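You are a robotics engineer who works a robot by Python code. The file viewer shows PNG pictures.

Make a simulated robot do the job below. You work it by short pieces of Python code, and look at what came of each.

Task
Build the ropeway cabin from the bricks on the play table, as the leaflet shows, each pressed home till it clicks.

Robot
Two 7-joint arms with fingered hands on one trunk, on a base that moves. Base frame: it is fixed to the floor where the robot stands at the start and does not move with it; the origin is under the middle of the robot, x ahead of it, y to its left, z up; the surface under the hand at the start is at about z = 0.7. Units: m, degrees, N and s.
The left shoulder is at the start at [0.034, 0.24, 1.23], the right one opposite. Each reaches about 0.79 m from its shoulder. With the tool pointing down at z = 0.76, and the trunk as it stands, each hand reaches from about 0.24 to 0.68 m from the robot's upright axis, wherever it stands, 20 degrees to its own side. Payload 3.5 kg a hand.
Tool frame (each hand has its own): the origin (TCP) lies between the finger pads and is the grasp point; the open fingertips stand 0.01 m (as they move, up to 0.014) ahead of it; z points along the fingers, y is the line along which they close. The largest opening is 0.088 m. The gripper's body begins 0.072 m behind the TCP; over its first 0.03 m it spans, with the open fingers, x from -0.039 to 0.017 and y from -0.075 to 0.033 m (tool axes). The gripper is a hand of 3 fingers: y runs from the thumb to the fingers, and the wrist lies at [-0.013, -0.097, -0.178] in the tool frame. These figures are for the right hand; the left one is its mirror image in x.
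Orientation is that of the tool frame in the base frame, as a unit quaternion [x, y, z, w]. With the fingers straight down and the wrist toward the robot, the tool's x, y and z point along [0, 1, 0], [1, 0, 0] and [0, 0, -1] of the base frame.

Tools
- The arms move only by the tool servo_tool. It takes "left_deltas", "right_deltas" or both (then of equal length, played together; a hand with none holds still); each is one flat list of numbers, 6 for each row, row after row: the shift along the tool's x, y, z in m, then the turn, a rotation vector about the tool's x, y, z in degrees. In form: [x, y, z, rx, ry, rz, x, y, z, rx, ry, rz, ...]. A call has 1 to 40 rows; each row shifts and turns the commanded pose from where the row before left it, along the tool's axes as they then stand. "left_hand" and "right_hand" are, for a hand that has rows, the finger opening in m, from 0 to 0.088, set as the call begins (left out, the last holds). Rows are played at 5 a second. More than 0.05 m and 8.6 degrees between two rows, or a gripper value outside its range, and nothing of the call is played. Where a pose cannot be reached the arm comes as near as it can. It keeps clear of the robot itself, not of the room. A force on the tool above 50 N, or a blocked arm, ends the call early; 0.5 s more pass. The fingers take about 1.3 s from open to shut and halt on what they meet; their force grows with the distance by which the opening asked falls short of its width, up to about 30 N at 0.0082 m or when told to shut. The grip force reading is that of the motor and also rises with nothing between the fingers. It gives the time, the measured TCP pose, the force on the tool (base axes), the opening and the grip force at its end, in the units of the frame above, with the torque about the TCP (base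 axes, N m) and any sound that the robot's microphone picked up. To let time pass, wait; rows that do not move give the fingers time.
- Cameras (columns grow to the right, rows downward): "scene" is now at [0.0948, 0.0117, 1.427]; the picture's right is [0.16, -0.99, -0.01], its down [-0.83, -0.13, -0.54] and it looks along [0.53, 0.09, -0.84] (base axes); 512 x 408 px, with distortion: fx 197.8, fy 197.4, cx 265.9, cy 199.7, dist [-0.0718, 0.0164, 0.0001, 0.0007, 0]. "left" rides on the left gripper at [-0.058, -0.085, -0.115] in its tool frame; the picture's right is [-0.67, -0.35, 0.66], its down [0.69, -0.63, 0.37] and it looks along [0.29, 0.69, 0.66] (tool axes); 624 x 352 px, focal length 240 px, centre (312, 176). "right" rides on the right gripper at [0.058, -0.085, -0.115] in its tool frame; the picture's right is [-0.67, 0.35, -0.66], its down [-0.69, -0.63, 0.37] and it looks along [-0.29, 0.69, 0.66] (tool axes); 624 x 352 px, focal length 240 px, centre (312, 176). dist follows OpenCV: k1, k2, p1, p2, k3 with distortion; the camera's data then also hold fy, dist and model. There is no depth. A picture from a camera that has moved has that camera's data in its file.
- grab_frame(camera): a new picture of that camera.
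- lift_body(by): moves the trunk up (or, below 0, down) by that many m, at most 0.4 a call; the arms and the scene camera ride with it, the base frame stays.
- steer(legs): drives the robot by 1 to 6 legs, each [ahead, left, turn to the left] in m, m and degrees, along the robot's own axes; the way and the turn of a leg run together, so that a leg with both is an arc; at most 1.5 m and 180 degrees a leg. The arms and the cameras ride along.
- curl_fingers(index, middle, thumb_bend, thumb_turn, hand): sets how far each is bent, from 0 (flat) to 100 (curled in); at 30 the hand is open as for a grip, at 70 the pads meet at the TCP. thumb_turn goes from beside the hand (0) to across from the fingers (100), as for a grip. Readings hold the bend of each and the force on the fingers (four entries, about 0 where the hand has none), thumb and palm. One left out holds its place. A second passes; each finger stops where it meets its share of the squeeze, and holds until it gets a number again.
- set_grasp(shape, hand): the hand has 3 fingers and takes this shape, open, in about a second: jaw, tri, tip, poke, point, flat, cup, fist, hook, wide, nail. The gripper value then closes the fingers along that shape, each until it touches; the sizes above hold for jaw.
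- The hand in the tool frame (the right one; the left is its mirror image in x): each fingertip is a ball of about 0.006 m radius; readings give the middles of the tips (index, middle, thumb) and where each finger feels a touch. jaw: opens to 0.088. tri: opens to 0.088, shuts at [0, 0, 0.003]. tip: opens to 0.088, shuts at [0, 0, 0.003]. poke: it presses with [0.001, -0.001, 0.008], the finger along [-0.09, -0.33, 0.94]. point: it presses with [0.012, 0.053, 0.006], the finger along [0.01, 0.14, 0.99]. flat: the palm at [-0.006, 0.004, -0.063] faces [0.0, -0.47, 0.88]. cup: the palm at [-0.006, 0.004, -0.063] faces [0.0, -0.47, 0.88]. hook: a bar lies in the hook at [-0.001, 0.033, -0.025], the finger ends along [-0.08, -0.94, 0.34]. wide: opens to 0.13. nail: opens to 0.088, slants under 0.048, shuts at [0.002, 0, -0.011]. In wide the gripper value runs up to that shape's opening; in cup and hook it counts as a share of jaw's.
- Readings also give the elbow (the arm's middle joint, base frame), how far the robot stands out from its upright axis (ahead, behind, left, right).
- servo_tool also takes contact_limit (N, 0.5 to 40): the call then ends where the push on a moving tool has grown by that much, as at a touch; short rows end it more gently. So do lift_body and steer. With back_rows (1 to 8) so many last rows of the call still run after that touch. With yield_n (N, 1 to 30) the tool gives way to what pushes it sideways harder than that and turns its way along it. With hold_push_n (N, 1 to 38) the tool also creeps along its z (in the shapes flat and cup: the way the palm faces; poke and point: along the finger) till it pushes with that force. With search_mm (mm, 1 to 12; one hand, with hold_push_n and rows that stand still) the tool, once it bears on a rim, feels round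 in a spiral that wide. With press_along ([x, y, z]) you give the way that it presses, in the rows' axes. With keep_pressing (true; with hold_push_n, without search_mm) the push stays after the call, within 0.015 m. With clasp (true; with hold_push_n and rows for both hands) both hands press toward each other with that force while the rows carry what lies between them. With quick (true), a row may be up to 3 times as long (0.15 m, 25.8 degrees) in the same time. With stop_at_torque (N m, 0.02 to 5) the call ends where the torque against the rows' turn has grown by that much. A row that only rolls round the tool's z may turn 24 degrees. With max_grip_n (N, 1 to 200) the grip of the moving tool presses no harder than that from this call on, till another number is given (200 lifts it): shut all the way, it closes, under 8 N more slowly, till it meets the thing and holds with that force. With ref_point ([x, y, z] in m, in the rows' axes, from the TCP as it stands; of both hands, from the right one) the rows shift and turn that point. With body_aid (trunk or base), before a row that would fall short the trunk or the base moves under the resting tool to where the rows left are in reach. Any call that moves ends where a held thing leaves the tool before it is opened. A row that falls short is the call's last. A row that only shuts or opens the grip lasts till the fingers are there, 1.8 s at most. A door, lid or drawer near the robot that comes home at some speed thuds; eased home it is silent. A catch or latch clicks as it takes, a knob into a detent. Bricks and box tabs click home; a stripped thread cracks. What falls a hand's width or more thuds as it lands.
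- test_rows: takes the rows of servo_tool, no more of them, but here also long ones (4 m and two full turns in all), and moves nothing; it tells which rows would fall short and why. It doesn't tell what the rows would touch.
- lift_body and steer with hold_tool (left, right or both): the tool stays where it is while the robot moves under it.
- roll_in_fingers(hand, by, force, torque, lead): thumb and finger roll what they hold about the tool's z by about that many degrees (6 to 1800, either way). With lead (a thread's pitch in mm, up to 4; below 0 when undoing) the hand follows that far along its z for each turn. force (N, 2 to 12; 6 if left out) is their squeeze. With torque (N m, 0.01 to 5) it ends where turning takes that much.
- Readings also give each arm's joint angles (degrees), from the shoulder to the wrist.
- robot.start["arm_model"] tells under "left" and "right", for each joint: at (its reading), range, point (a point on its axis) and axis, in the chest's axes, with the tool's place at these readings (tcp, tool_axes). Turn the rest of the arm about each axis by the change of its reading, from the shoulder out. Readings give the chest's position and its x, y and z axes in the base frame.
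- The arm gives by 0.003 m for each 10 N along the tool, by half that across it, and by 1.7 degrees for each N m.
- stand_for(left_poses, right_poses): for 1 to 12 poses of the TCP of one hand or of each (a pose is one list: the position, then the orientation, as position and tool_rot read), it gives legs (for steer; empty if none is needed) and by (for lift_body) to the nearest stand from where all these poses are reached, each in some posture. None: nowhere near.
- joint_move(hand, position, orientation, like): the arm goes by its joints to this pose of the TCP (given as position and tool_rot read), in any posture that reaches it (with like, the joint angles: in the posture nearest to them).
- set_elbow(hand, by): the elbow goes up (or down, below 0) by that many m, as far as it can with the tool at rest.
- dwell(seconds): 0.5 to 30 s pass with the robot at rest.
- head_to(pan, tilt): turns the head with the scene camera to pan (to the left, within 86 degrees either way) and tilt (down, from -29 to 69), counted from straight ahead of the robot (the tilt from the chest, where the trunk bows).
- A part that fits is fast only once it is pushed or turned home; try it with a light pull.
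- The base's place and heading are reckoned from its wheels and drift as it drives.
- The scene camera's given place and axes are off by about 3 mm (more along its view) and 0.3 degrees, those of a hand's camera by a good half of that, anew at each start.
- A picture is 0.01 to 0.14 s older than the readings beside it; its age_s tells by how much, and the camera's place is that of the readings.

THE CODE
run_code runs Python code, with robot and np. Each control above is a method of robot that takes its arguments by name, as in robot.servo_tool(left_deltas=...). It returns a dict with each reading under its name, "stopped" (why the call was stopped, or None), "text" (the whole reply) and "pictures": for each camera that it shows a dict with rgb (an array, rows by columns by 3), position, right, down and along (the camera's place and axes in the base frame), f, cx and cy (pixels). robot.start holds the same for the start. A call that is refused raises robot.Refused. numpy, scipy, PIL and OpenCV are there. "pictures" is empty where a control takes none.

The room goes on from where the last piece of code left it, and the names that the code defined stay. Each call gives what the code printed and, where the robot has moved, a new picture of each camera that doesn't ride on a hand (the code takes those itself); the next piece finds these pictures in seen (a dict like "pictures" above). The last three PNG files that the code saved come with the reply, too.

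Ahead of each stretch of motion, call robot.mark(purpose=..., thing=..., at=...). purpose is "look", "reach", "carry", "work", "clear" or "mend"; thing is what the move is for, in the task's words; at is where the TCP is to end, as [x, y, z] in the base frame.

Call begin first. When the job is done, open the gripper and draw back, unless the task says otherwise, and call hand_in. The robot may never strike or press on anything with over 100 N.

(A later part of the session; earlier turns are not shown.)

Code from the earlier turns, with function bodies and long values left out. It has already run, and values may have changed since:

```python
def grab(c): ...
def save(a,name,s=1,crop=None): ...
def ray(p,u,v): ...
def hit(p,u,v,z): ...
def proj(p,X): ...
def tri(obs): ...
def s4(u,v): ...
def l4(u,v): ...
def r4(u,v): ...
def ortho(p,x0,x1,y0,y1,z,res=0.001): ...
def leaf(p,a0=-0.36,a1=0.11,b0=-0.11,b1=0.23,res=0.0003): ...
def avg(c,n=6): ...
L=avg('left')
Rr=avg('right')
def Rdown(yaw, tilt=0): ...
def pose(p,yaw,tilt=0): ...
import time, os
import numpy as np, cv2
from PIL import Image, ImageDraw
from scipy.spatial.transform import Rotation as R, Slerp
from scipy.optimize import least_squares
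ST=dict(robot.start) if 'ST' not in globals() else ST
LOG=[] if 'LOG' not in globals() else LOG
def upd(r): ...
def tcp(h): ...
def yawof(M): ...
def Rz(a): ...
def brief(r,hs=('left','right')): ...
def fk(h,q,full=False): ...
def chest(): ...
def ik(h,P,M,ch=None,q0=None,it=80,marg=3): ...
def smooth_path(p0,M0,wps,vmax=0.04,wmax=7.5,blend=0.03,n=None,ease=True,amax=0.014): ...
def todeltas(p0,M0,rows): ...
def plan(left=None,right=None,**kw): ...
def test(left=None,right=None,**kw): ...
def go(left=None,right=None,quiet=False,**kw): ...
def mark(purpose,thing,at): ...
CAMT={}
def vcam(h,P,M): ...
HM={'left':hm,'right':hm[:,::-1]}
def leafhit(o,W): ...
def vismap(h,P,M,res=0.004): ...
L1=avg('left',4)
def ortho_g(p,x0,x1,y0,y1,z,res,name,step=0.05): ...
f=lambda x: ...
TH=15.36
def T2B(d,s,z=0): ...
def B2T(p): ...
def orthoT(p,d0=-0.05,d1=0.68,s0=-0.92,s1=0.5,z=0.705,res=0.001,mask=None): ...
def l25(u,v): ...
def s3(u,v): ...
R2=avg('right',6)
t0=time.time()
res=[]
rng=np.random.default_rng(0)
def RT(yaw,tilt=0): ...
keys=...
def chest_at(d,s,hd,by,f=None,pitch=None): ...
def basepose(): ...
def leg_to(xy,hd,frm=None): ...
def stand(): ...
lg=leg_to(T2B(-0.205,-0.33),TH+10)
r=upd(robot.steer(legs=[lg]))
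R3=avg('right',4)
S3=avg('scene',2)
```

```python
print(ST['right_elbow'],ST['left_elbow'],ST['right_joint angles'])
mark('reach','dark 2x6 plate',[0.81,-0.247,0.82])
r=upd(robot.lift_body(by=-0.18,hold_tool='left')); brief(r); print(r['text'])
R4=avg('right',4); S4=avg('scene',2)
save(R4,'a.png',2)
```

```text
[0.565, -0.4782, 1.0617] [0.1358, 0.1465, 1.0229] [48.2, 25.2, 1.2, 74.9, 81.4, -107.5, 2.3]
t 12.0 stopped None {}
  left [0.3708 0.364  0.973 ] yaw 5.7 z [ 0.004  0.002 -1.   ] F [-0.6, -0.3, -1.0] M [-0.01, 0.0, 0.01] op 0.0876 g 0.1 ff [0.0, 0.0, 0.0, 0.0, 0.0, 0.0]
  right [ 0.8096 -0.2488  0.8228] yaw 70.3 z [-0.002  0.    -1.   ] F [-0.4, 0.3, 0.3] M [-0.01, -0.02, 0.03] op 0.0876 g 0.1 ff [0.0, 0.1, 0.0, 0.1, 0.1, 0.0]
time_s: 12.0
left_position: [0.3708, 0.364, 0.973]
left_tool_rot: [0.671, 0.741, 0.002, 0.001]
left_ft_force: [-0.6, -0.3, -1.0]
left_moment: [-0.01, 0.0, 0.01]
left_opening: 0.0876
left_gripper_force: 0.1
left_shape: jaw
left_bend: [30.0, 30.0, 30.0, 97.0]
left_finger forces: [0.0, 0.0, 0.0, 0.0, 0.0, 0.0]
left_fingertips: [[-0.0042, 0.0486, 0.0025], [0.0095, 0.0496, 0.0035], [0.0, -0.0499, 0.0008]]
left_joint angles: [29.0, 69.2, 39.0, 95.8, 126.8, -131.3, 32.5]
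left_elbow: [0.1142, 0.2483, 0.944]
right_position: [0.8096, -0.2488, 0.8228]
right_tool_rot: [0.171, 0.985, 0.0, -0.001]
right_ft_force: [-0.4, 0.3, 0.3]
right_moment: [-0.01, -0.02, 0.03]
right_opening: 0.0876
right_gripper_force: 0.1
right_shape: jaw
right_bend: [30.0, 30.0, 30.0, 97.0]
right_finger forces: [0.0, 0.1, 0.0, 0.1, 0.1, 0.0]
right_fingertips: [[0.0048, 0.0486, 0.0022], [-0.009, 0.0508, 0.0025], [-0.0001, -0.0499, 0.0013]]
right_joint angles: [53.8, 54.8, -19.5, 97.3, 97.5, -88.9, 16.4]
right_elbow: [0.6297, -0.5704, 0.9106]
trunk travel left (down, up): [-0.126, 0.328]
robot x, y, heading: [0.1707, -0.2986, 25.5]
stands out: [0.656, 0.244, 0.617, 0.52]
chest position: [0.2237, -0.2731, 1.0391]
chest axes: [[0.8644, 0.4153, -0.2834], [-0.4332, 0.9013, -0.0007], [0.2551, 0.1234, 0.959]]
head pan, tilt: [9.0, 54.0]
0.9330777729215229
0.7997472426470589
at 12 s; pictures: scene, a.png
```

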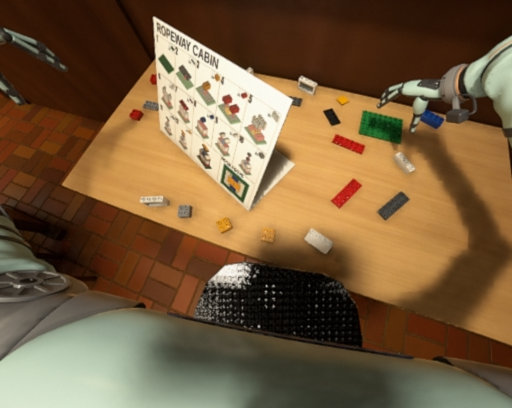

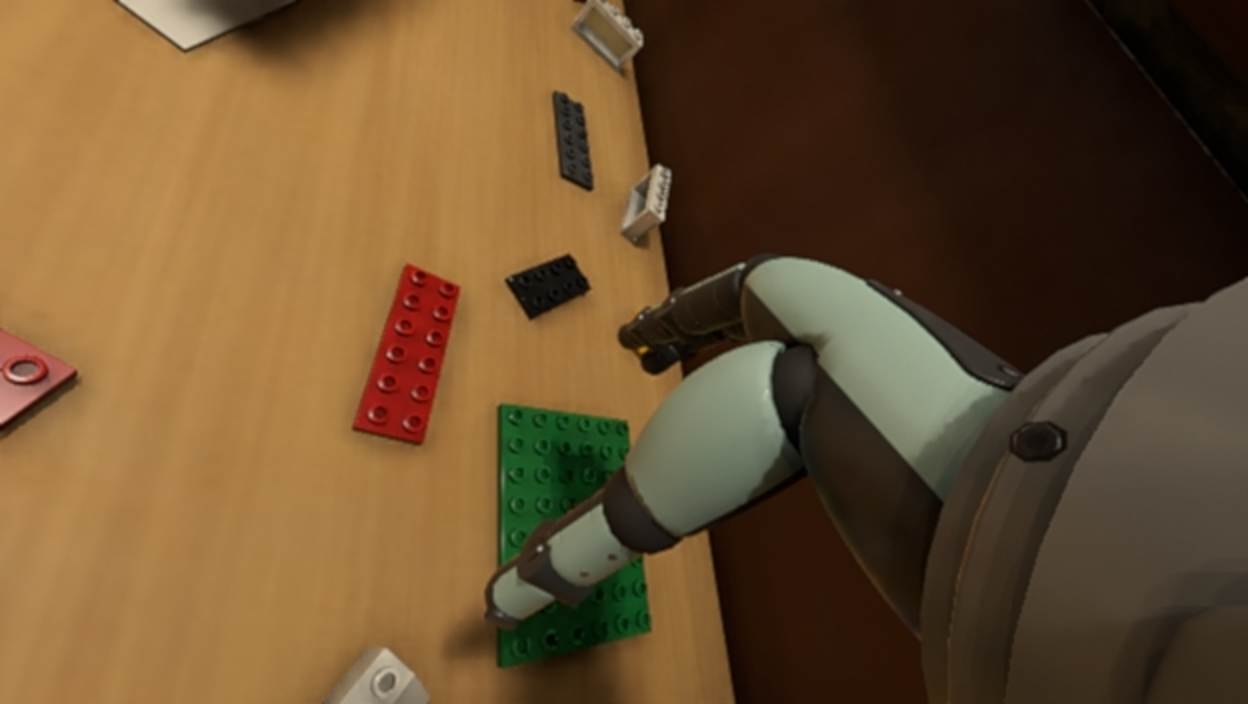

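```python
lib2=r'''
from scipy.ndimage import map_coordinates, gaussian_filter
PIT=0.016; SR=0.0048; SH=0.0034; BH=0.0192; PH=0.0064; GAP=0.0001
def mkpart(nx,ny,h,studs=True,slope=False):
    """long axis = local x (nx studs), origin at bottom centre"""
    a=nx*PIT/2-GAP; b=ny*PIT/2-GAP
    prof=[(-b,0),(b,0),(b,h),(-b,h)] if not slope else [(-b,0),(b,0),(b,h),(0,h),(-b,0.0034)]
    n=len(prof); V=np.array([(-a,y,z) for y,z in prof]+[(a,y,z) for y,z in prof])
    F=[list(range(n))[::-1],list(range(n,2*n))]+[[i,(i+1)%n,n+(i+1)%n,n+i] for i in range(n)]
    c=V.mean(0); N=[];D=[]
    for f in F:
        nn=np.cross(V[f[1]]-V[f[0]],V[f[2]]-V[f[1]]); nn/=np.linalg.norm(nn)
        if nn@(V[f[0]]-c)<0: nn=-nn
        N.append(nn);D.append(nn@V[f[0]])
    E={}
    for k,f in enumerate(F):
        for i in range(len(f)): E.setdefault(tuple(sorted((f[i],f[(i+1)%len(f)]))),[]).append(k)
    St=[((i-(nx-1)/2)*PIT,(j-(ny-1)/2)*PIT) for i in range(nx) for j in range(ny) if studs and (not slope or j==1)]
    return dict(V=V,N=np.array(N),D=np.array(D),E=E,S=np.array(St).reshape(-1,2),h=h,nx=nx,ny=ny)
KIND=dict(base=mkpart(8,6,PH),p26=mkpart(6,2,PH),p24=mkpart(4,2,PH),b22=mkpart(2,2,BH),b24=mkpart(4,2,BH),win=mkpart(4,1,2*BH),slope=mkpart(4,2,BH,slope=True),tile=mkpart(2,2,PH,studs=False))
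def occl(o,W,solids,caps=(),eps=0.0004):
    """solids: list of (kind,pos,M)"""
    out=np.zeros(len(W),bool); Ln=np.linalg.norm(W-o,axis=1); tmax=1-eps/Ln
    for kind,pos,M in solids:
        k=KIND[kind]; ol=M.T@(o-pos); dl=(W-o)@M
        den=dl@k['N'].T; num=k['D']-5e-5-k['N']@ol
        with np.errstate(divide='ignore',invalid='ignore'): t=num/den
        t0=np.where(den<0,t,-1e9).max(1); t1=np.where(den>0,t,1e9).min(1)
        out|=(t0<t1)&(t0<tmax)&(t1>0)
        if len(k['S']):
            ta=(k['h']+SH-5e-5-ol[2])/dl[:,2]; tb=np.minimum((k['h']-ol[2])/dl[:,2],tmax)
            ok=(ta<tb)&(ta>0)
            A=ol[:2]+ta[:,None]*dl[:,:2]; B=ol[:2]+tb[:,None]*dl[:,:2]; AB=B-A
            u=np.clip((((k['S'][None]-A[:,None])*AB[:,None]).sum(2))/((AB**2).sum(1)[:,None]+1e-15),0,1)
            dd=np.linalg.norm(A[:,None]+u[...,None]*AB[:,None]-k['S'][None],axis=2)
            out|=ok&(dd.min(1)<SR-1e-4)
    return out
def samples(kind,pos,M,o,step=0.0015,studs=True):
    k=KIND[kind]; ol=M.T@(o-pos); vis=k['N']@ol>k['D']; P=[];T=[];C=[]
    for (i,j),fs in k['E'].items():
        if not vis[fs].any(): continue
        a,b=k['V'][i],k['V'][j]; l=np.linalg.norm(b-a); n=max(1,int((l-0.002)/step))
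        for t in (0.001+(np.arange(n)+0.5)/n*(l-0.002))/l:
            P.append(a+t*(b-a));T.append((b-a)/l);C.append(0 if not vis[fs].all() else 1)
    if studs:
        for s in k['S']:
            for an in np.arange(16)*np.pi/8:
                r=np.array([np.cos(an),np.sin(an),0]); P.append(np.r_[s,k['h']+SH]+SR*r);T.append([-r[1],r[0],0]);C.append(2)
                if r[:2]@(ol[:2]-s)/np.linalg.norm(ol[:2]-s)>0.3: P.append(np.r_[s,k['h']]+SR*r);T.append([-r[1],r[0],0]);C.append(3)
    return np.array(P),np.array(T),np.array(C)
def prep(p):
    if '_f' not in p:
        a=(p['rgb'].astype(np.float32)/255)**0.6*255
        p['_f']=[gaussian_filter(a[...,c],0.5) for c in range(3)]
    return p['_f']
def measure(p,kind,pos,M,rng,others=(),cls=(0,1),mask=None,step=0.0015):
    o=np.array(p['position']); P,T,C=samples(kind,pos,M,o,step,studs=(2 in cls or 3 in cls))
    m=np.isin(C,cls); P,T,C=P[m],T[m],C[m]
    W=P@M.T+pos; ok=~occl(o,W,[(kind,pos,M)]+list(others))
    uv=proj(p,W); t=proj(p,W+1e-4*T@M.T)-uv; t/=np.linalg.norm(t,axis=1)[:,None]+1e-12; n=np.c_[-t[:,1],t[:,0]]
    H,Wd=p['rgb'].shape[:2]; ok&=(uv[:,0]>3)&(uv[:,0]<Wd-4)&(uv[:,1]>3)&(uv[:,1]<H-4)&((W-o)@p['along']>0.01)
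    mask=p.get('mask') if mask is None else mask
    if mask is not None:
        u=np.clip(uv,0,[Wd-1,H-1]).round().astype(int); ok&=mask[u[:,1],u[:,0]]==0
    P,uv,n,t,C=P[ok],uv[ok],n[ok],t[ok],C[ok]
    if len(P)==0: return P,uv,n,np.zeros(0),C
    ss=np.arange(-rng-0.75,rng+0.76,0.25); g=0
    for ch in prep(p):
        v=0
        for w in (-0.8,0,0.8):
            X=uv[:,None]+ss[None,:,None]*n[:,None]+w*t[:,None]
            v=v+map_coordinates(ch,[X[...,1],X[...,0]],order=3 if False else 1,mode='nearest')/3
        g=g+(v[:,4:]-v[:,:-4])**2
    g=np.sqrt(g); g=(g[:,:-2]+2*g[:,1:-1]+g[:,2:])/4; sc=ss[3:-3]
    pk=np.zeros_like(g,bool); pk[:,1:-1]=(g[:,1:-1]>=g[:,:-2])&(g[:,1:-1]>g[:,2:])
    sco=np.where(pk,g*np.exp(-0.5*(sc/(rng*0.9))**2),0); j=np.clip(sco.argmax(1),1,len(sc)-2); i=np.arange(len(j))
    a,b,c=g[i,j-1],g[i,j],g[i,j+1]; off=sc[j]+0.25*np.clip(0.5*(a-c)/(a-2*b+c-1e-9),-1,1)
    w=np.where(sco.max(1)>0,np.clip((b-2.5)/10,0,1),0)
    return P,uv+off[:,None]*n,n,w,C
def applyp(pos,M,x,free):
    d=dict(zip(free,x)); g=lambda k:d.get(k,0.)
    return pos+np.array([g('x'),g('y'),g('z')])*0.001, R.from_rotvec([g('a'),g('b'),g('c')],degrees=True).as_matrix()@M
def fit(ps,kind,pos,M,free='xyc',rngs=(6,4,3,2,1.5,1.5),others=(),cls=(0,1),prior=None,verbose=True):
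    ps=ps if isinstance(ps,list) else [ps]; pos=np.array(pos,float); pos0,M0=pos.copy(),M.copy()
    for rng in rngs:
        ms=[measure(p,kind,pos,M,rng,others,cls) for p in ps]
        def f(x):
            q,N=applyp(pos,M,x,free)
            r=[np.sqrt(w)*((proj(p,P@N.T+q)-uv)*n).sum(1) for p,(P,uv,n,w,C) in zip(ps,ms) if len(P)]
            if prior:
                dv=dict(zip('xyzabc',np.r_[(q-pos0)*1000,R.from_matrix(N@M0.T).as_rotvec(degrees=True)]))
                r.append(np.repeat([0.25*dv[k]/s for k,s in prior.items()],16))
            return np.concatenate(r)
        s=least_squares(f,np.zeros(len(free)),loss='cauchy',f_scale=max(0.4,rng/4),diff_step=None,x_scale=1)
        pos,M=applyp(pos,M,s.x,free)
    r=f(s.x)
    if verbose: print(kind,'pos',pos.round(4),'yaw %.2f'%np.degrees(np.arctan2(M[1,0],M[0,0])),'up',M[:2,2].round(3),'moved',((pos-pos0)*1000).round(1),'n',len(r),'med %.2f'%np.median(np.abs(r)),'in %.2f'%np.mean(np.abs(r)<0.7))
    return pos,M
def overlay(p,items,s=6,pad=14,others=(),gamma=0.75,box=None,plain=False):
    uv=np.vstack([proj(p,KIND[k]['V']@M.T+pos) for k,pos,M in items]); H,W=p['rgb'].shape[:2]
    x0,y0=np.maximum(uv.min(0)-pad,0).astype(int); x1,y1=np.minimum(uv.max(0)+pad,[W,H]).astype(int)
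    if box: x0,y0,x1,y1=box
    im=Image.fromarray(((p['rgb'][y0:y1,x0:x1]/255.)**gamma*255).astype(np.uint8)).resize((int((x1-x0)*s),int((y1-y0)*s)),Image.BICUBIC); d=ImageDraw.Draw(im)
    cols=[(0,255,255),(255,0,255),(255,255,0),(0,255,0)]
    for i,(k,pos,M) in enumerate([] if plain else items):
        o=np.array(p['position']); P,T,C=samples(k,pos,M,o,0.0012); Wp=P@M.T+pos; ok=~occl(o,Wp,list(items)+list(others))
        for u,v in (proj(p,Wp[ok])-[x0,y0]+0.5)*s: d.rectangle([u-0.8,v-0.8,u+0.3,v+0.3],fill=cols[i%4])
    return np.array(im)
def hcat(ims,name):
    H=max(i.shape[0] for i in ims); save(np.hstack([np.pad(i,((0,H-i.shape[0]),(0,6),(0,0))) for i in ims]),name)
'''
open('lib2.py','w').write(lib2); exec(lib2)
hmR=np.zeros((352,624),np.uint8)
cv2.fillPoly(hmR,[np.array([(624,130),(510,175),(440,135),(385,124),(305,160),(306,175),(325,192),(308,228),(296,243),(262,262),(240,290),(241,313),(256,318),(300,303),(345,280),(405,242),(420,275),(460,320),(465,352),(624,352)])],1)
hmR=cv2.dilate(hmR,np.ones((3,3)))
for p in (Rr,R2,R3,R4): p['mask']=hmR
HM['right']=hmR; HM['left']=hmR[:,::-1].copy()
for p in (L,L1): p['mask']=HM['left']
g0=fit(R3,'base',T2B(0.495,-0.462,0.7),Rz(TH+90),rngs=(8,6,4,3,2,1.5))
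g1=fit(R4,'base',g0[0],g0[1])
g=fit([R3,R4],'base',*g1,free='xyzc')
r0=fit(R3,'p26',T2B(0.398,-0.375,0.7),Rz(TH+82)); r1=fit(R4,'p26',*r0); r=fit([R3,R4],'p26',*r1,free='xyzc')
hcat([overlay(R4,[('base',*g)],6),overlay(R4,[('p26',*r)],8)],'a.png')
print(tri([(S3,240,281),(S4,241,263)]))
```

```text
base pos [ 0.8836 -0.2344  0.7   ] yaw 105.97 up [0. 0.] moved [-0.6  1.8  0. ] n 329 med 0.32 in 0.58
base pos [ 0.8857 -0.2355  0.7   ] yaw 105.95 up [0. 0.] moved [ 2.1 -1.1  0. ] n 262 med 0.15 in 0.94
base pos [ 0.8852 -0.2362  0.696 ] yaw 105.86 up [0. 0.] moved [-0.5 -0.7 -4. ] n 599 med 0.15 in 0.77
p26 pos [ 0.7683 -0.1779  0.7   ] yaw 95.91 up [0. 0.] moved [0.7 0.1 0. ] n 249 med 0.39 in 0.89
p26 pos [ 0.7686 -0.1811  0.7   ] yaw 96.28 up [0. 0.] moved [ 0.3 -3.1  0. ] n 249 med 0.19 in 0.80
p26 pos [ 0.7691 -0.1774  0.6956] yaw 96.25 up [0. 0.] moved [ 0.5  3.6 -4.4] n 498 med 0.28 in 0.79
(array([ 0.30692273, -0.10000406,  0.65863389]), [array([4. , 1.2]), array([-5.6, -1.4])])
at 12 s; pictures: a.png
```

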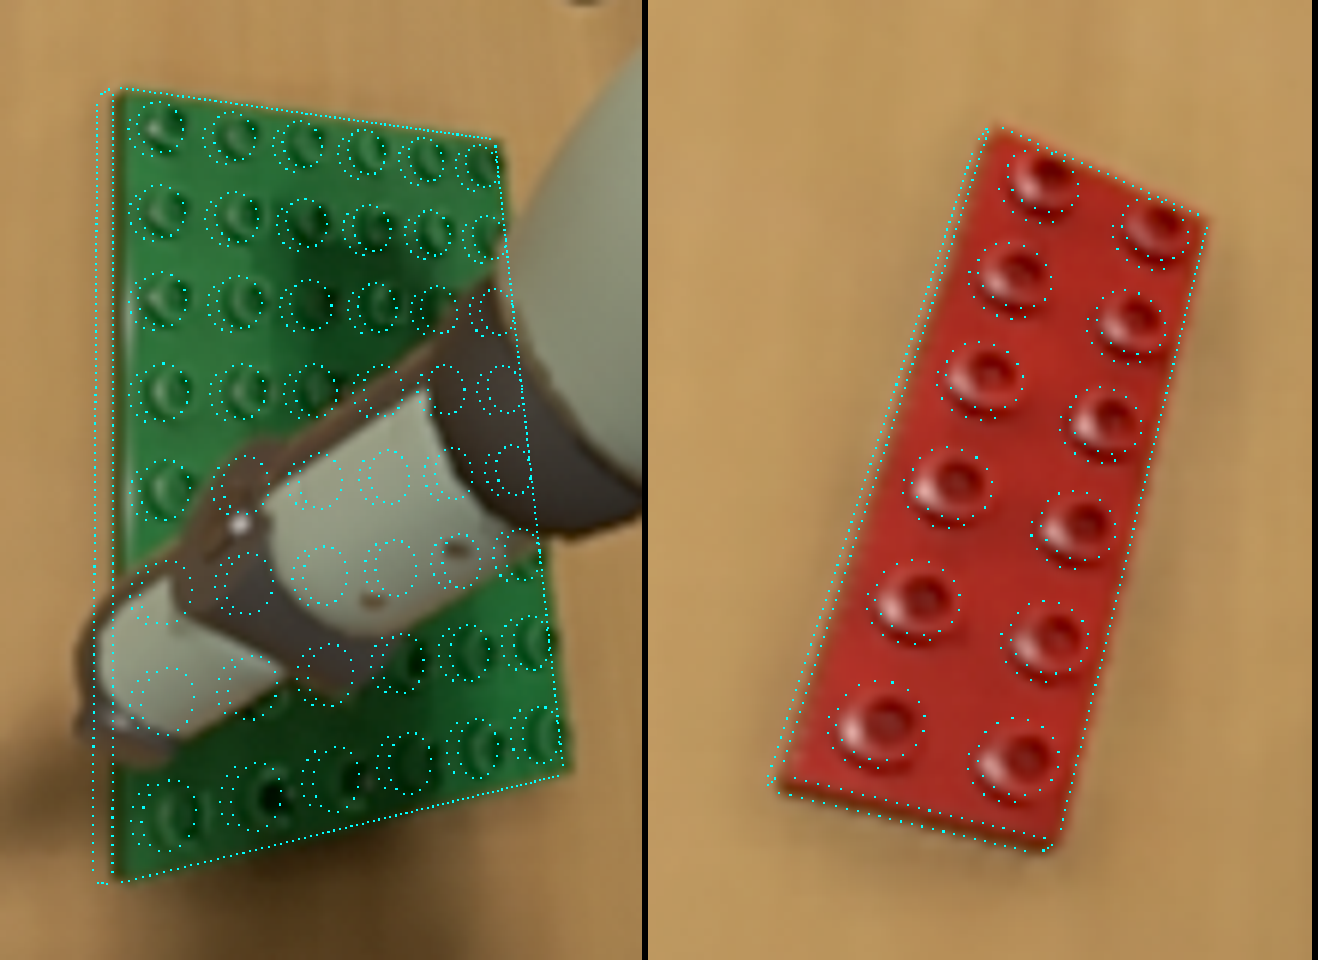

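```python
def sil_fit(ps,kind,pos,M,free='xyzc',**kw):
    return fit(ps,kind,pos,M,free=free,cls=(0,),**kw)
for th in [0.0032,0.0048,0.0064]:
    KIND['base']=mkpart(8,6,th); print(th)
    g=sil_fit([R3,R4],'base',np.array([0.8852,-0.2355,0.696]),g0[1])
    sil_fit([R4],'base',*g); sil_fit([R3],'base',*g)
KIND['base']=mkpart(8,6,PH)
r=sil_fit([R3,R4],'p26',*r); sil_fit([R4],'p26',*r); sil_fit([R3],'p26',*r)
g=sil_fit([R3,R4],'base',*g)
hcat([overlay(R4,[('base',*g)],6),overlay(R4,[('p26',*r)],8)],'a.png')
```

```text
0.0032
base pos [ 0.8861 -0.2359  0.6999] yaw 105.92 up [0. 0.] moved [ 0.9 -0.4  3.9] n 448 med 0.27 in 0.87
base pos [ 0.8868 -0.2358  0.6992] yaw 105.96 up [0. 0.] moved [ 0.7  0.1 -0.7] n 203 med 0.09 in 1.00
base pos [ 0.8861 -0.234   0.6974] yaw 105.86 up [0. 0.] moved [-0.   1.9 -2.5] n 246 med 0.14 in 0.99
0.0048
base pos [ 0.8866 -0.2358  0.6982] yaw 106.00 up [0. 0.] moved [ 1.4 -0.3  2.2] n 448 med 0.30 in 0.85
base pos [ 0.8876 -0.2356  0.6975] yaw 105.87 up [0. 0.] moved [ 1.   0.2 -0.7] n 201 med 0.08 in 1.00
base pos [ 0.8866 -0.2339  0.6954] yaw 105.92 up [0. 0.] moved [-0.1  1.9 -2.7] n 246 med 0.11 in 1.00
0.0064
base pos [ 0.887  -0.2357  0.6963] yaw 106.00 up [0. 0.] moved [ 1.8 -0.2  0.3] n 453 med 0.26 in 0.71
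base pos [ 0.8884 -0.2354  0.6958] yaw 105.81 up [0. 0.] moved [ 1.3  0.3 -0.4] n 203 med 0.11 in 1.00
base pos [ 0.8871 -0.2337  0.6934] yaw 105.98 up [0. 0.] moved [ 0.   2.  -2.9] n 247 med 0.13 in 1.00
p26 pos [ 0.7695 -0.1768  0.6944] yaw 96.38 up [0. 0.] moved [ 0.5  0.6 -1.2] n 332 med 0.47 in 0.73
p26 pos [ 0.7704 -0.176   0.692 ] yaw 96.38 up [0. 0.] moved [ 0.8  0.8 -2.4] n 166 med 0.15 in 0.93
p26 pos [ 0.7694 -0.1743  0.6886] yaw 96.00 up [0. 0.] moved [-0.2  2.5 -5.8] n 166 med 0.19 in 0.99
base pos [ 0.887  -0.2357  0.6963] yaw 106.00 up [0. 0.] moved [-0.  0.  0.] n 453 med 0.26 in 0.71
at 12 s; pictures: a.png
```

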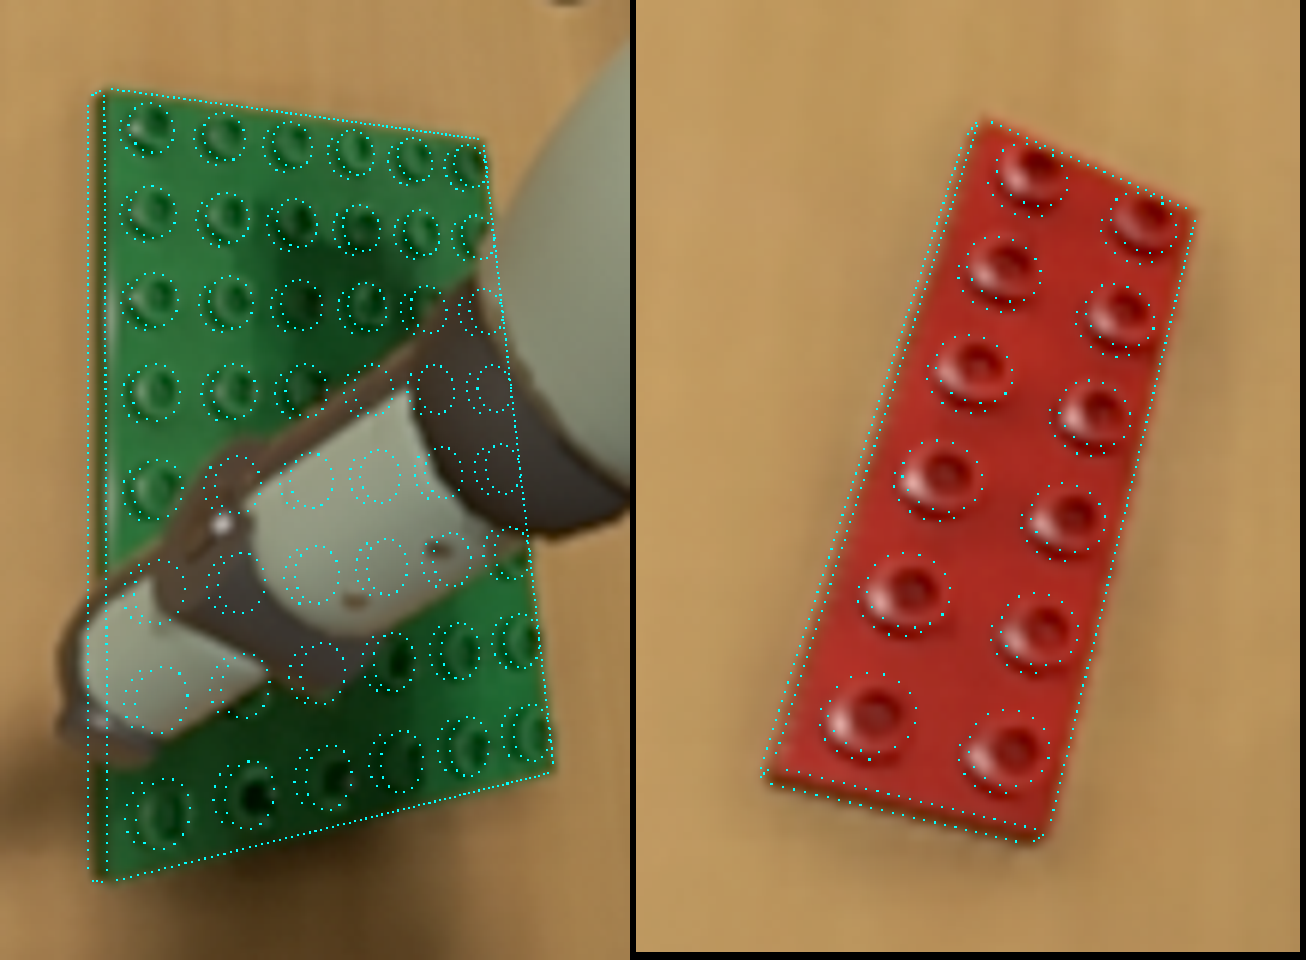

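```python
def camM(p): return np.stack([p['right'],p['down'],p['along']],1)
for p,lg in [(Rr,robot.start),(R2,LOG[1]),(R3,LOG[2]),(R4,LOG[3])]:
    P=np.array(lg['right_position']);M=R.from_quat(lg['right_tool_rot']).as_matrix()
    print((M.T@(p['position']-P)).round(4),R.from_matrix(M.T@camM(p)@CAMT['right'][1].T).as_rotvec(degrees=True).round(2),p['position'],P)
    cp,cM=np.array(lg['chest position']),np.array(lg['chest axes']).T
    pp,m=fk('right',lg['right_joint angles']); Pk=cM@pp+cp; print('    fk',((cM@m).T@(p['position']-Pk)).round(4))
for h,p in (('right',grab('right')),('left',grab('left'))):
    print(p['position'],p['right'],p['along'])
print(R4['position'],R4['right'],R4['along'])
```

```text
[ 0.0574 -0.0853 -0.1163] [-0. -0.  0.] [ 0.3625 -0.0767  1.1088] [ 0.4476 -0.1343  0.9925]
    fk [ 0.0567 -0.0819 -0.1135]
[ 0.0578 -0.086  -0.1145] [ 0.08 -0.07  0.02] [ 0.4979 -0.2517  1.1164] [ 0.5995 -0.2313  1.0019]
    fk [ 0.0573 -0.083  -0.1123]
[ 0.0596 -0.0844 -0.1166] [ 0.01 -0.04  0.06] [ 0.7261 -0.3067  1.1192] [ 0.81   -0.2467  1.0025]
    fk [ 0.0573 -0.0811 -0.1142]
[ 0.0573 -0.0842 -0.1159] [-0.06 -0.04 -0.14] [ 0.7275 -0.3088  0.9388] [ 0.8096 -0.2488  0.8228]
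    fk [ 0.0577 -0.083  -0.1143]
[ 0.7275 -0.3088  0.9388] [0.7488 0.1034 0.6546] [ 0.5005  0.5593 -0.6608]
[0.294  0.2991 1.0883] [-0.2798 -0.7008 -0.6562] [ 0.6646  0.352  -0.6592]
[ 0.7275 -0.3088  0.9388] [0.7488 0.1034 0.6546] [ 0.5005  0.5593 -0.6608]
at 12 s; pictures: none, as the robot has not moved
```

```python
ZT=0.696
def yw(M): return np.degrees(np.arctan2(M[1,0],M[0,0]))
A0=fit(S4,'p26',T2B(0.243,-0.53,ZT),Rz(TH-35),cls=(0,),rngs=(4,3,2,1.5))
gS=fit(S4,'base',np.array([0.888,-0.235,ZT]),g[1],cls=(0,),rngs=(3,2,1.5))
save(overlay(S4,[('p26',*A0),('base',*gS)],7),'a.png')
yawA=yw(A0[1])+90
hov=A0[0]+[0,0,0.065]
print(yawA,hov)
test(right=[(hov,Rdown(yawA))])
q,e,pts=ik('right',A0[0]+[0,0,0.012],Rdown(yawA)); print(q,e,B2T(pts[3]))
```

```text
p26 pos [ 0.6638 -0.3732  0.696 ] yaw -19.72 up [0. 0.] moved [ 4.7 -4.6  0. ] n 166 med 0.22 in 1.00
base pos [ 0.8923 -0.2417  0.696 ] yaw 106.30 up [0. 0.] moved [ 4.3 -6.7  0. ] n 272 med 0.21 in 1.00
70.28494765014422 [ 0.66383184 -0.37318895  0.761     ]
8 rows: every row is in reach
right fingertips at the last pose, as now bent (base frame): [[0.677, -0.325, 0.758], [0.691, -0.329, 0.757], [0.649, -0.42, 0.759]]
[  5.33816903  60.37619631  -3.55541244 126.69444563  83.16914928
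 -69.3469391    7.47149474] 2.8150557798051387e-05 [-0.01872027 -0.80709587  0.87448961]
at 12 s; pictures: scene, a.png
```

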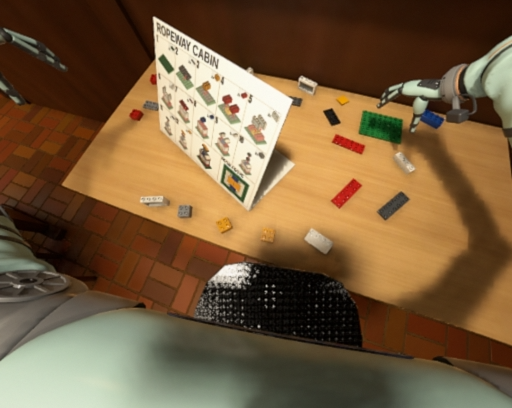

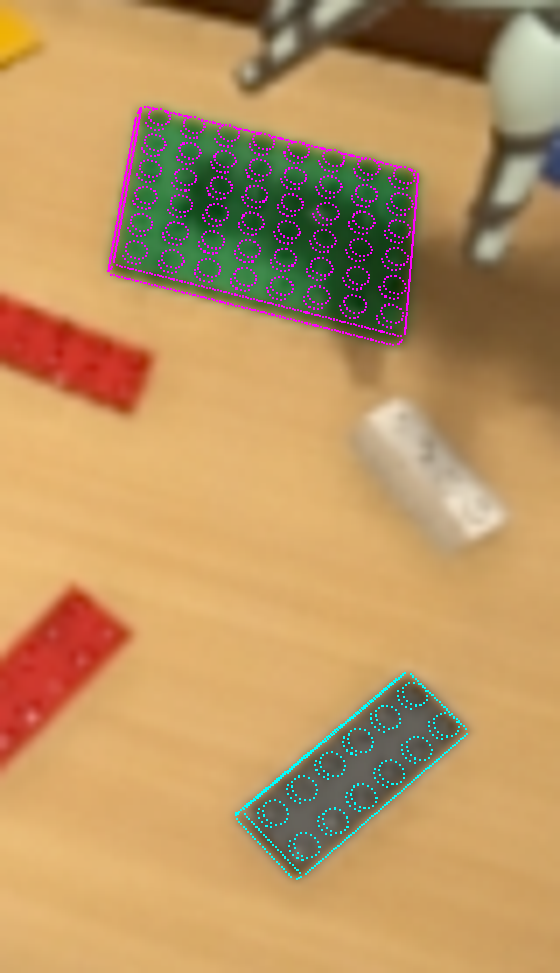

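```python
hov=np.array([0.661,-0.368,0.745])
mark('reach','dark grey 2x6 plate',[0.661,-0.368,0.709])
go(right=[(hov+[0.02,0.015,0.035],Rdown(yawA)),(hov,Rdown(yawA))],right_hand=0.046)
print(ST['right_fingertips'],ST['right_elbow'])
R5=avg('right',4)
A1=fit(R5,'p26',np.array([0.661,-0.368,ZT]),A0[1],cls=(0,),rngs=(10,8,6,4,3,2,1.5))
save(overlay(R5,[('p26',*A1)],2.5,box=(0,0,624,352)),'a.png')
```

```text
t 14.2 stopped None {"right joints allow a turn about the tool's z of": [120.0, -260.0]}
  right [ 0.6623 -0.3688  0.744 ] yaw 70.3 z [-0.002  0.002 -1.   ] F [-0.4, 0.1, 0.2] M [-0.05, -0.01, 0.01] op 0.0453 g 0.0 ff [0.0, 0.0, 0.0, 0.1, 0.0, 0.1]
   err mm [ 1.3 -0.8 -1. ] deg [0.13 0.09 0.02] q [6.8, 63.0, 0.1, 130.4, 88.0, -73.9, 12.8] n 8
[[0.0049, 0.0293, 0.0035], [-0.0082, 0.0293, 0.0029], [0.0001, -0.0297, 0.0021]] [0.4877, -0.7132, 0.8872]
0.8332088918026418
p26 pos [ 0.6589 -0.3621  0.696 ] yaw -19.49 up [0. 0.] moved [-2.1  5.9  0. ] n 166 med 0.01 in 0.93
at 14 s; pictures: scene, a.png
```

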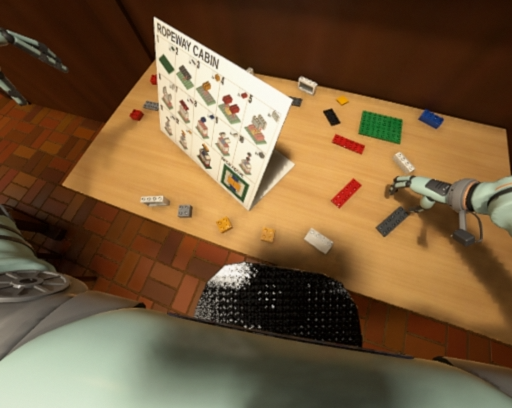

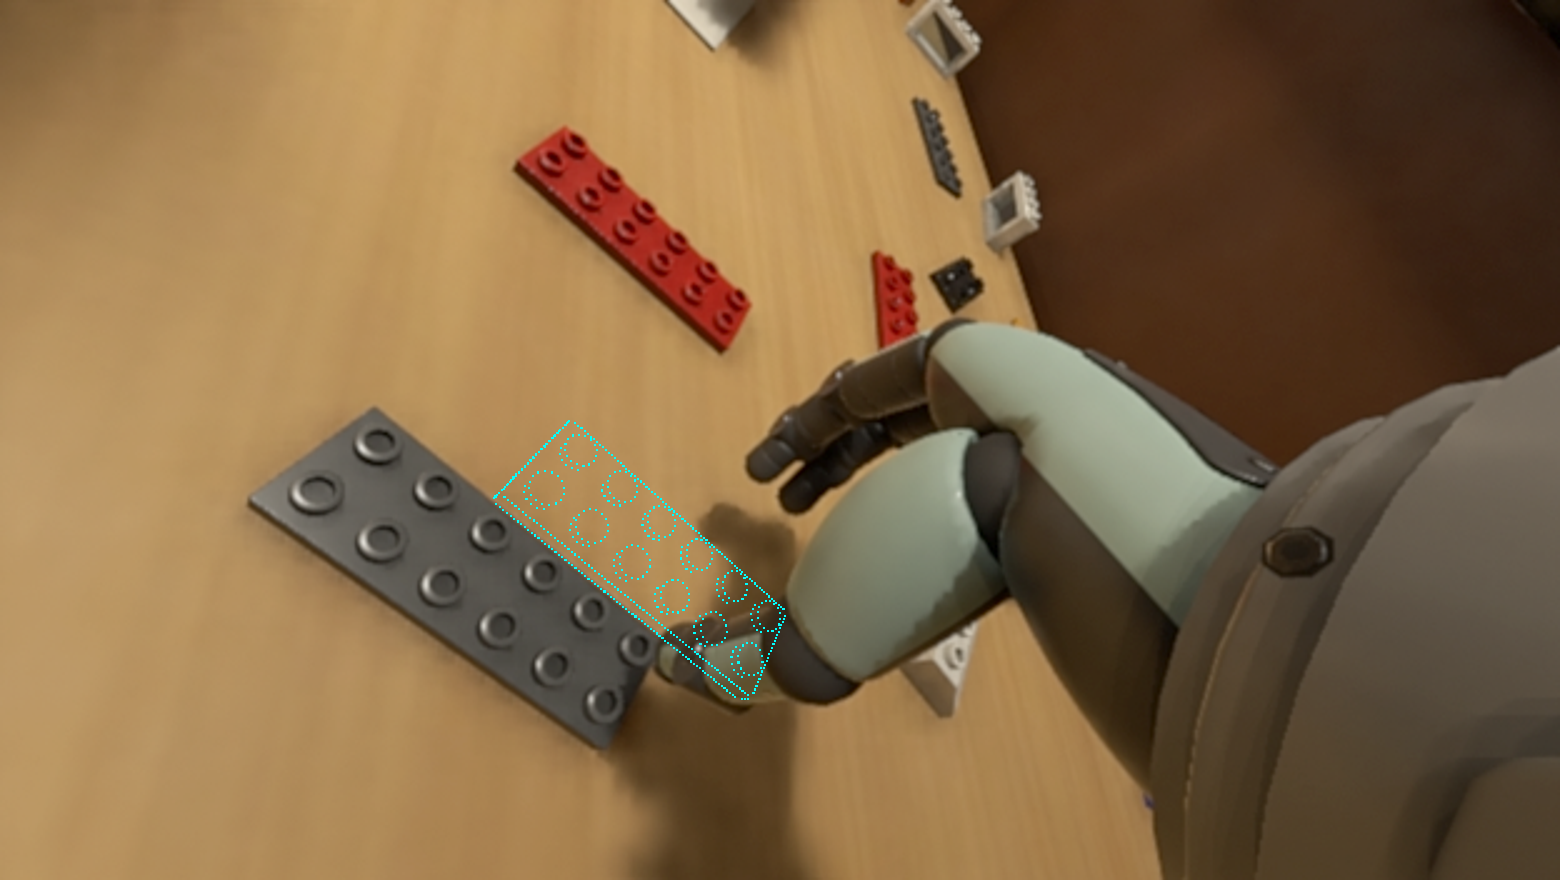

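```python
S5=avg('scene',3)
print(S4['position'],S5['position'],S4['along'],S5['along'],R5['position'],ST['chest position'])
hcat([np.array(Image.fromarray(p['rgb'][90:270,310:512]).resize((808,720),Image.BICUBIC)) for p in (S4,S5)],'a.png')
print(ST['text'])
for uv in [(250,500),(374,408),(606,738)]: print(hit(R5,uv[0]/2.5-.5,uv[1]/2.5-.5,ZT+PH))
```

```text
0.7969755284926471
[ 0.3496 -0.1994  1.2074] [ 0.3482 -0.2005  1.2084] [ 0.2553  0.2241 -0.9405] [ 0.2569  0.2251 -0.9399] [ 0.5791 -0.4302  0.8593] [0.2215, -0.274, 1.0405]
time_s: 14.2
left_position: [0.372, 0.3648, 0.9732]
left_tool_rot: [0.671, 0.741, 0.002, 0.001]
left_ft_force: [-0.3, 0.4, -0.6]
left_moment: [-0.01, 0.01, -0.01]
left_opening: 0.0876
left_gripper_force: 0.0
left_shape: jaw
left_bend: [30.0, 30.0, 30.0, 97.0]
left_finger forces: [0.0, 0.1, 0.0, 0.0, 0.1, 0.0]
left_fingertips: [[-0.0042, 0.0486, 0.0025], [0.0095, 0.0496, 0.0035], [0.0, -0.0499, 0.0008]]
left_joint angles: [29.2, 68.9, 38.8, 95.7, 126.4, -131.3, 32.2]
left_elbow: [0.1127, 0.2486, 0.9441]
right_position: [0.6623, -0.3688, 0.744]
right_tool_rot: [0.171, 0.985, 0.001, -0.001]
right_ft_force: [-0.4, 0.1, 0.2]
right_moment: [-0.05, -0.01, 0.01]
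right_opening: 0.0453
right_gripper_force: 0.0
right_shape: jaw
right_bend: [49.0, 49.0, 50.0, 100.0]
right_finger forces: [0.0, 0.0, 0.0, 0.1, 0.0, 0.1]
right_fingertips: [[0.0049, 0.0293, 0.0035], [-0.0082, 0.0293, 0.0029], [0.0001, -0.0297, 0.0021]]
right_joint angles: [6.8, 63.0, 0.1, 130.4, 88.0, -73.9, 12.8]
right_elbow: [0.4877, -0.7132, 0.8872]
right joints allow a turn about the tool's z of: [120.0, -260.0]
trunk travel left (down, up): [-0.126, 0.328]
robot x, y, heading: [0.1707, -0.2986, 25.5]
stands out: [0.535, 0.244, 0.617, 0.585]
chest position: [0.2215, -0.274, 1.0405]
chest axes: [[0.8649, 0.4155, -0.2815], [-0.4331, 0.9013, -0.0004], [0.2536, 0.1223, 0.9596]]
head pan, tilt: [9.0, 54.0]
[ 0.56427823 -0.38239646  0.7024    ]
[ 0.57449539 -0.35268216  0.7024    ]
[ 0.65425552 -0.41161131  0.7024    ]
at 14 s; pictures: a.png
```

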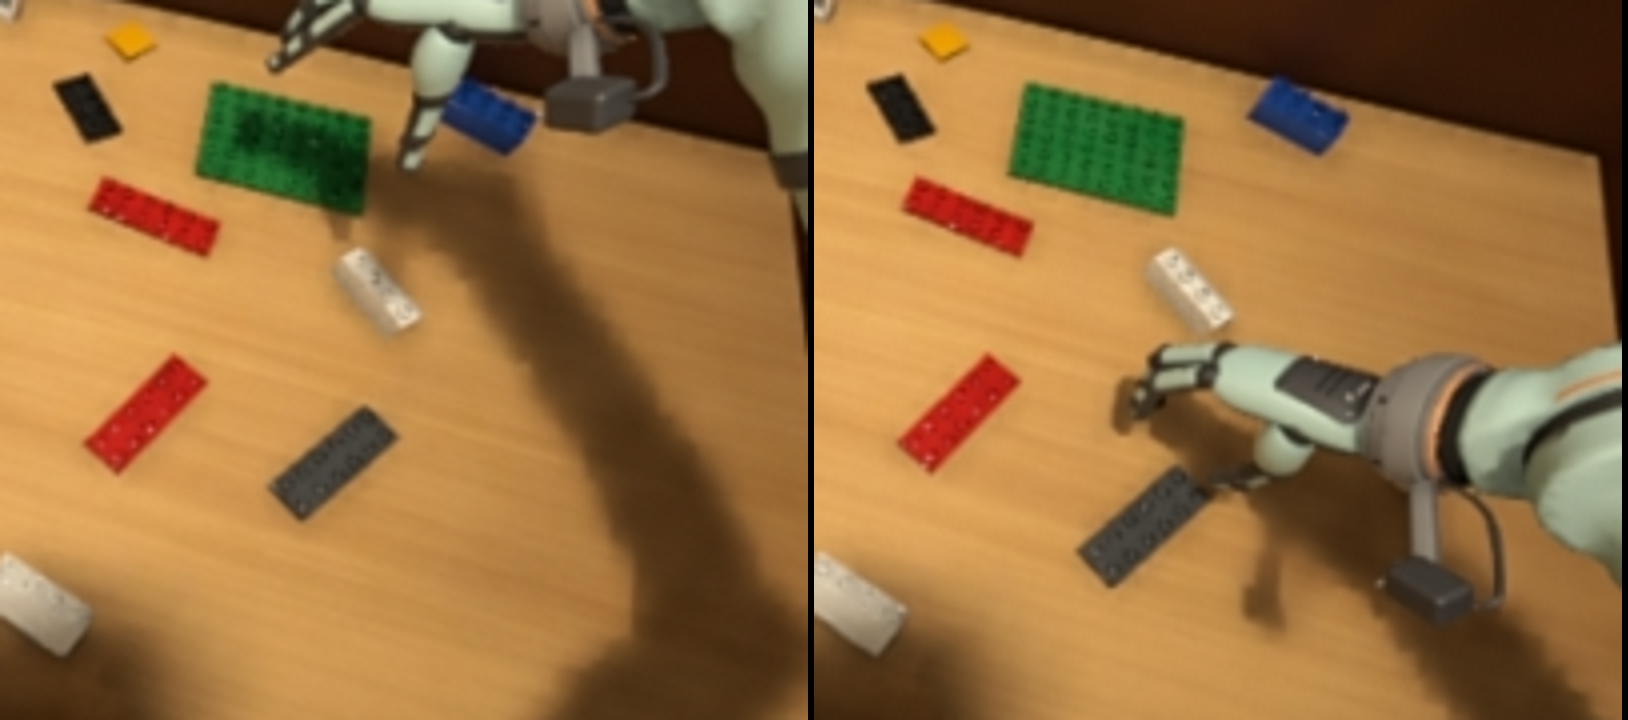

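```python
def poly(pts,s=2.5,dil=3):
    m=np.zeros((352,624),np.uint8); cv2.fillPoly(m,[(np.array(pts)/s).round().astype(int)],1); return cv2.dilate(m,np.ones((dil,dil)))
M46=poly([(1560,340),(1275,440),(1095,340),(960,315),(840,358),(780,410),(743,465),(760,487),(785,515),(812,517),(785,595),(720,618),(670,622),(652,650),(660,682),(705,702),(745,717),(770,702),(830,708),(1000,610),(1060,700),(1150,800),(1160,880),(1560,880)])
R5['mask']=M46
A1=fit(R5,'p26',np.array([0.6145,-0.382,ZT]),Rz(-18),cls=(0,),rngs=(8,6,4,3,2,1.5))
A1z=fit(R5,'p26',*A1,cls=(0,),free='xyzc',rngs=(3,2,1.5))
A1z=fit(R5,'p26',*A1z,cls=(0,1),free='xyzc',rngs=(2,1.5))
P2=fit(R5,'p26',T2B(0.24,-0.40,ZT),Rz(TH-30),cls=(0,),rngs=(8,6,4,3,2,1.5)); P2z=fit(R5,'p26',*P2,cls=(0,1),free='xyzc',rngs=(2,1.5))
hcat([overlay(R5,[('p26',*A1z)],5.5),overlay(R5,[('p26',*P2z)],6)],'a.png')
```

```text
p26 pos [ 0.6142 -0.383   0.696 ] yaw -19.56 up [0. 0.] moved [-0.3 -1.   0. ] n 161 med 0.18 in 0.94
p26 pos [ 0.6141 -0.3826  0.695 ] yaw -19.55 up [0. 0.] moved [-0.1  0.4 -1. ] n 162 med 0.06 in 0.98
p26 pos [ 0.6141 -0.3828  0.6955] yaw -19.55 up [0. 0.] moved [ 0.  -0.2  0.4] n 223 med 0.15 in 0.97
p26 pos [ 0.6234 -0.2423  0.696 ] yaw -13.20 up [0. 0.] moved [1.5 1.7 0. ] n 140 med 0.07 in 0.76
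p26 pos [ 0.623  -0.2437  0.6959] yaw -13.15 up [0. 0.] moved [-0.3 -1.5 -0.1] n 202 med 0.12 in 0.70
at 14 s; pictures: a.png
```

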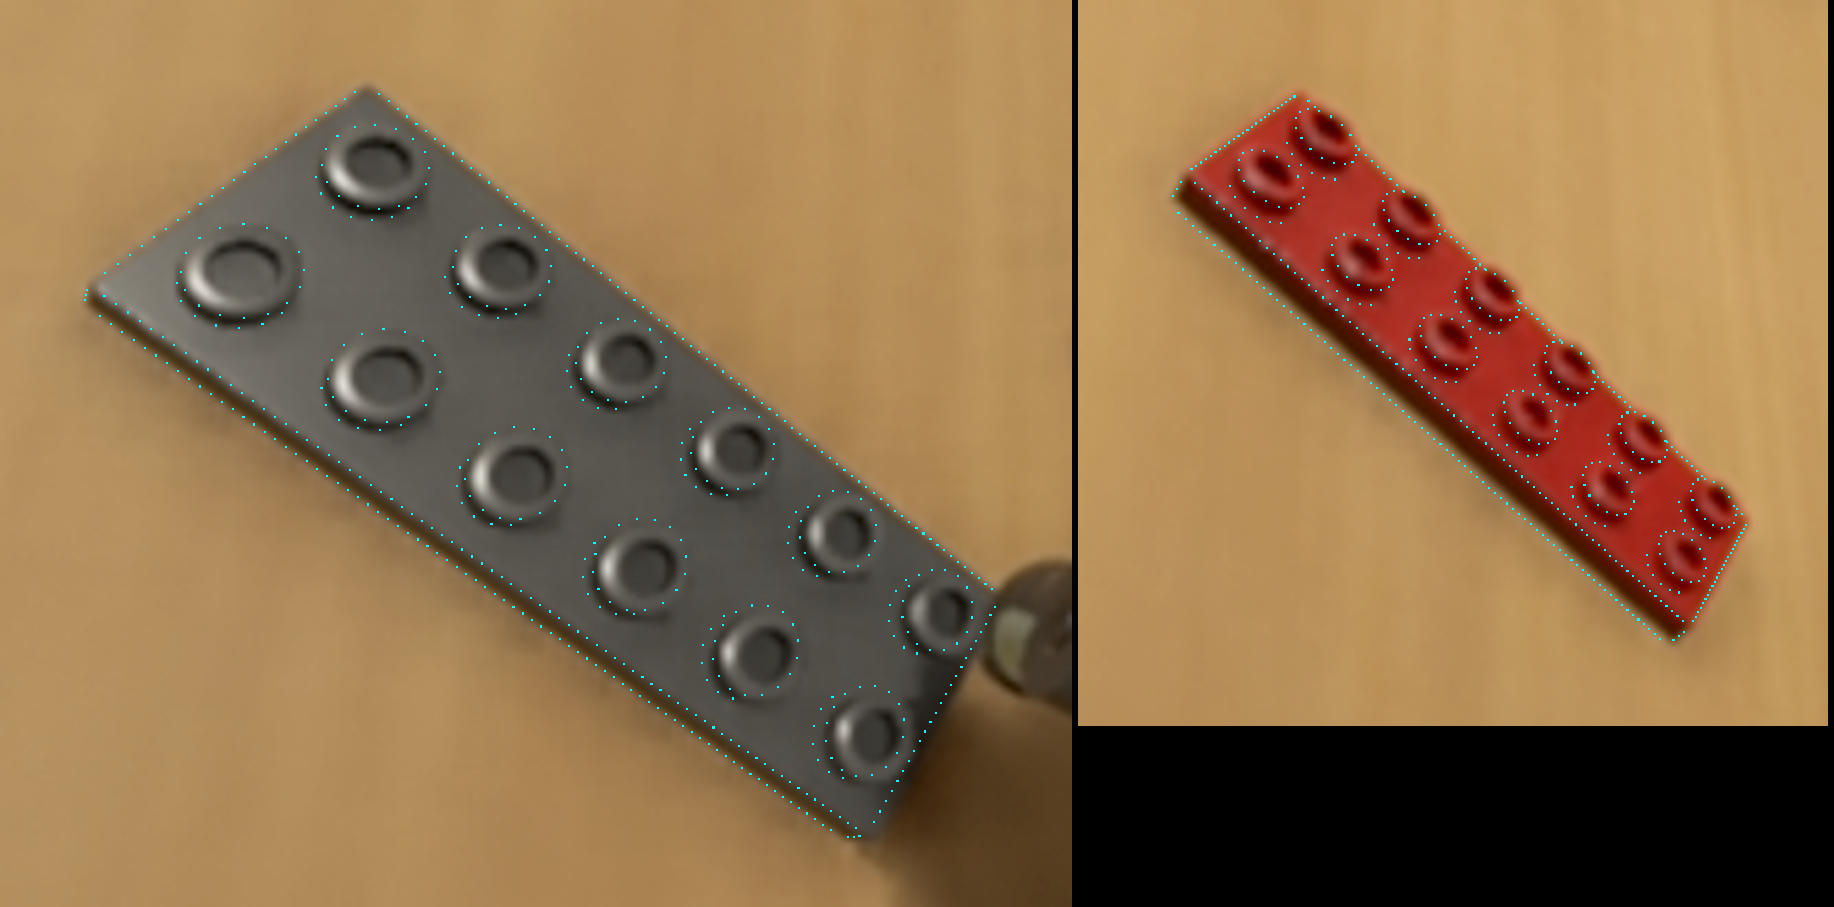

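```python
def face_img(p,pos,M,o,e1,e2,r1,r2,res=0.0001):
    A,B=np.meshgrid(np.arange(*r1,res),np.arange(r2[1],r2[0],-res))
    W=(np.array(o)+A.ravel()[:,None]*np.array(e1)+B.ravel()[:,None]*np.array(e2))@M.T+pos
    uv=proj(p,W).reshape(*A.shape,2).astype(np.float32); return cv2.remap(p['rgb'],uv[...,0],uv[...,1],cv2.INTER_CUBIC)
for nm,(pos,M) in (('P2',P2z),('A',A1z)):
    im=face_img(R5,pos,M,[0,-0.0159,0],[1,0,0],[0,0,1],(-0.04,0.04),(-0.004,0.010))
    pr=im.astype(float).mean(1); print(nm,[(round(10-i*0.1,1),int(pr[i,0]),int(pr[i,1])) for i in range(0,140,5)])
for th in [0.0038,0.0044,0.0048,0.0054,0.0064]:
    KIND['p26']=mkpart(6,2,th); print(th)
    x=fit(R5,'p26',P2z[0]+[0,0,PH-th],P2z[1],cls=(0,),free='xyzc',rngs=(2,1.5,1),verbose=False); x=fit(R5,'p26',*x,cls=(0,1),free='xyzc',rngs=(1.5,1))
    x=fit(R5,'p26',A1z[0]+[0,0,PH-th],A1z[1],cls=(0,),free='xyzc',rngs=(2,1.5,1),verbose=False); x=fit(R5,'p26',*x,cls=(0,1),free='xyzc',rngs=(1.5,1))
KIND['p26']=mkpart(6,2,PH)
hcat([overlay(R5,[('p26',*P2z)],9,plain=True,pad=5),np.array(Image.fromarray(R5['rgb'][0:130,345:430]).resize((680,1040),Image.BICUBIC))],'a.png')
```

```text
P2 [(10.0, 132, 21), (9.5, 137, 24), (9.0, 140, 27), (8.5, 140, 30), (8.0, 137, 32), (7.5, 129, 32), (7.0, 116, 29), (6.5, 98, 22), (6.0, 80, 14), (5.5, 65, 9), (5.0, 56, 7), (4.5, 51, 8), (4.0, 47, 8), (3.5, 44, 8), (3.0, 43, 9), (2.5, 48, 16), (2.0, 62, 29), (1.5, 82, 49), (1.0, 103, 69), (0.5, 122, 86), (0.0, 134, 97), (-0.5, 141, 102), (-1.0, 144, 104), (-1.5, 144, 103), (-2.0, 144, 103), (-2.5, 145, 103), (-3.0, 146, 103), (-3.5, 147, 104)]
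A [(10.0, 69, 65), (9.5, 69, 66), (9.0, 70, 66), (8.5, 70, 65), (8.0, 69, 64), (7.5, 67, 61), (7.0, 64, 57), (6.5, 60, 52), (6.0, 56, 47), (5.5, 52, 41), (5.0, 48, 37), (4.5, 46, 33), (4.0, 45, 31), (3.5, 45, 29), (3.0, 46, 29), (2.5, 49, 30), (2.0, 53, 34), (1.5, 59, 39), (1.0, 67, 45), (0.5, 76, 53), (0.0, 85, 60), (-0.5, 94, 68), (-1.0, 101, 74), (-1.5, 106, 78), (-2.0, 110, 81), (-2.5, 113, 83), (-3.0, 114, 83), (-3.5, 115, 84)]
0.0038
p26 pos [ 0.6229 -0.2445  0.6988] yaw -13.14 up [0. 0.] moved [ 0.1  0.6 -0. ] n 200 med 0.21 in 1.00
p26 pos [ 0.6142 -0.3838  0.7   ] yaw -19.57 up [0. 0.] moved [ 0.   0.2 -0.4] n 221 med 0.29 in 0.99
0.0044
p26 pos [ 0.6229 -0.2443  0.6982] yaw -13.16 up [0. 0.] moved [ 0.   0.1 -0. ] n 200 med 0.11 in 1.00
p26 pos [ 0.6142 -0.3836  0.6991] yaw -19.53 up [0. 0.] moved [ 0.   0.2 -0.3] n 221 med 0.17 in 1.00
0.0048
p26 pos [ 0.623  -0.2439  0.6976] yaw -13.18 up [0. 0.] moved [-0.  -0.1  0. ] n 200 med 0.06 in 1.00
p26 pos [ 0.6142 -0.3835  0.6985] yaw -19.52 up [0. 0.] moved [ 0.   0.1 -0.2] n 221 med 0.12 in 1.00
0.0054
p26 pos [ 0.6231 -0.2435  0.6969] yaw -13.21 up [0. 0.] moved [-0.1 -0.4  0. ] n 202 med 0.23 in 1.00
p26 pos [ 0.6142 -0.3833  0.6976] yaw -19.51 up [0. 0.] moved [ 0.  0. -0.] n 223 med 0.08 in 0.98
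0.0064
p26 pos [ 0.6234 -0.2423  0.696 ] yaw -13.37 up [0. 0.] moved [ 0.   0.  -0.1] n 202 med 0.06 in 0.86
p26 pos [ 0.6141 -0.3828  0.6955] yaw -19.55 up [0. 0.] moved [ 0.  -0.2  0.5] n 224 med 0.15 in 1.00
at 14 s; pictures: a.png
```

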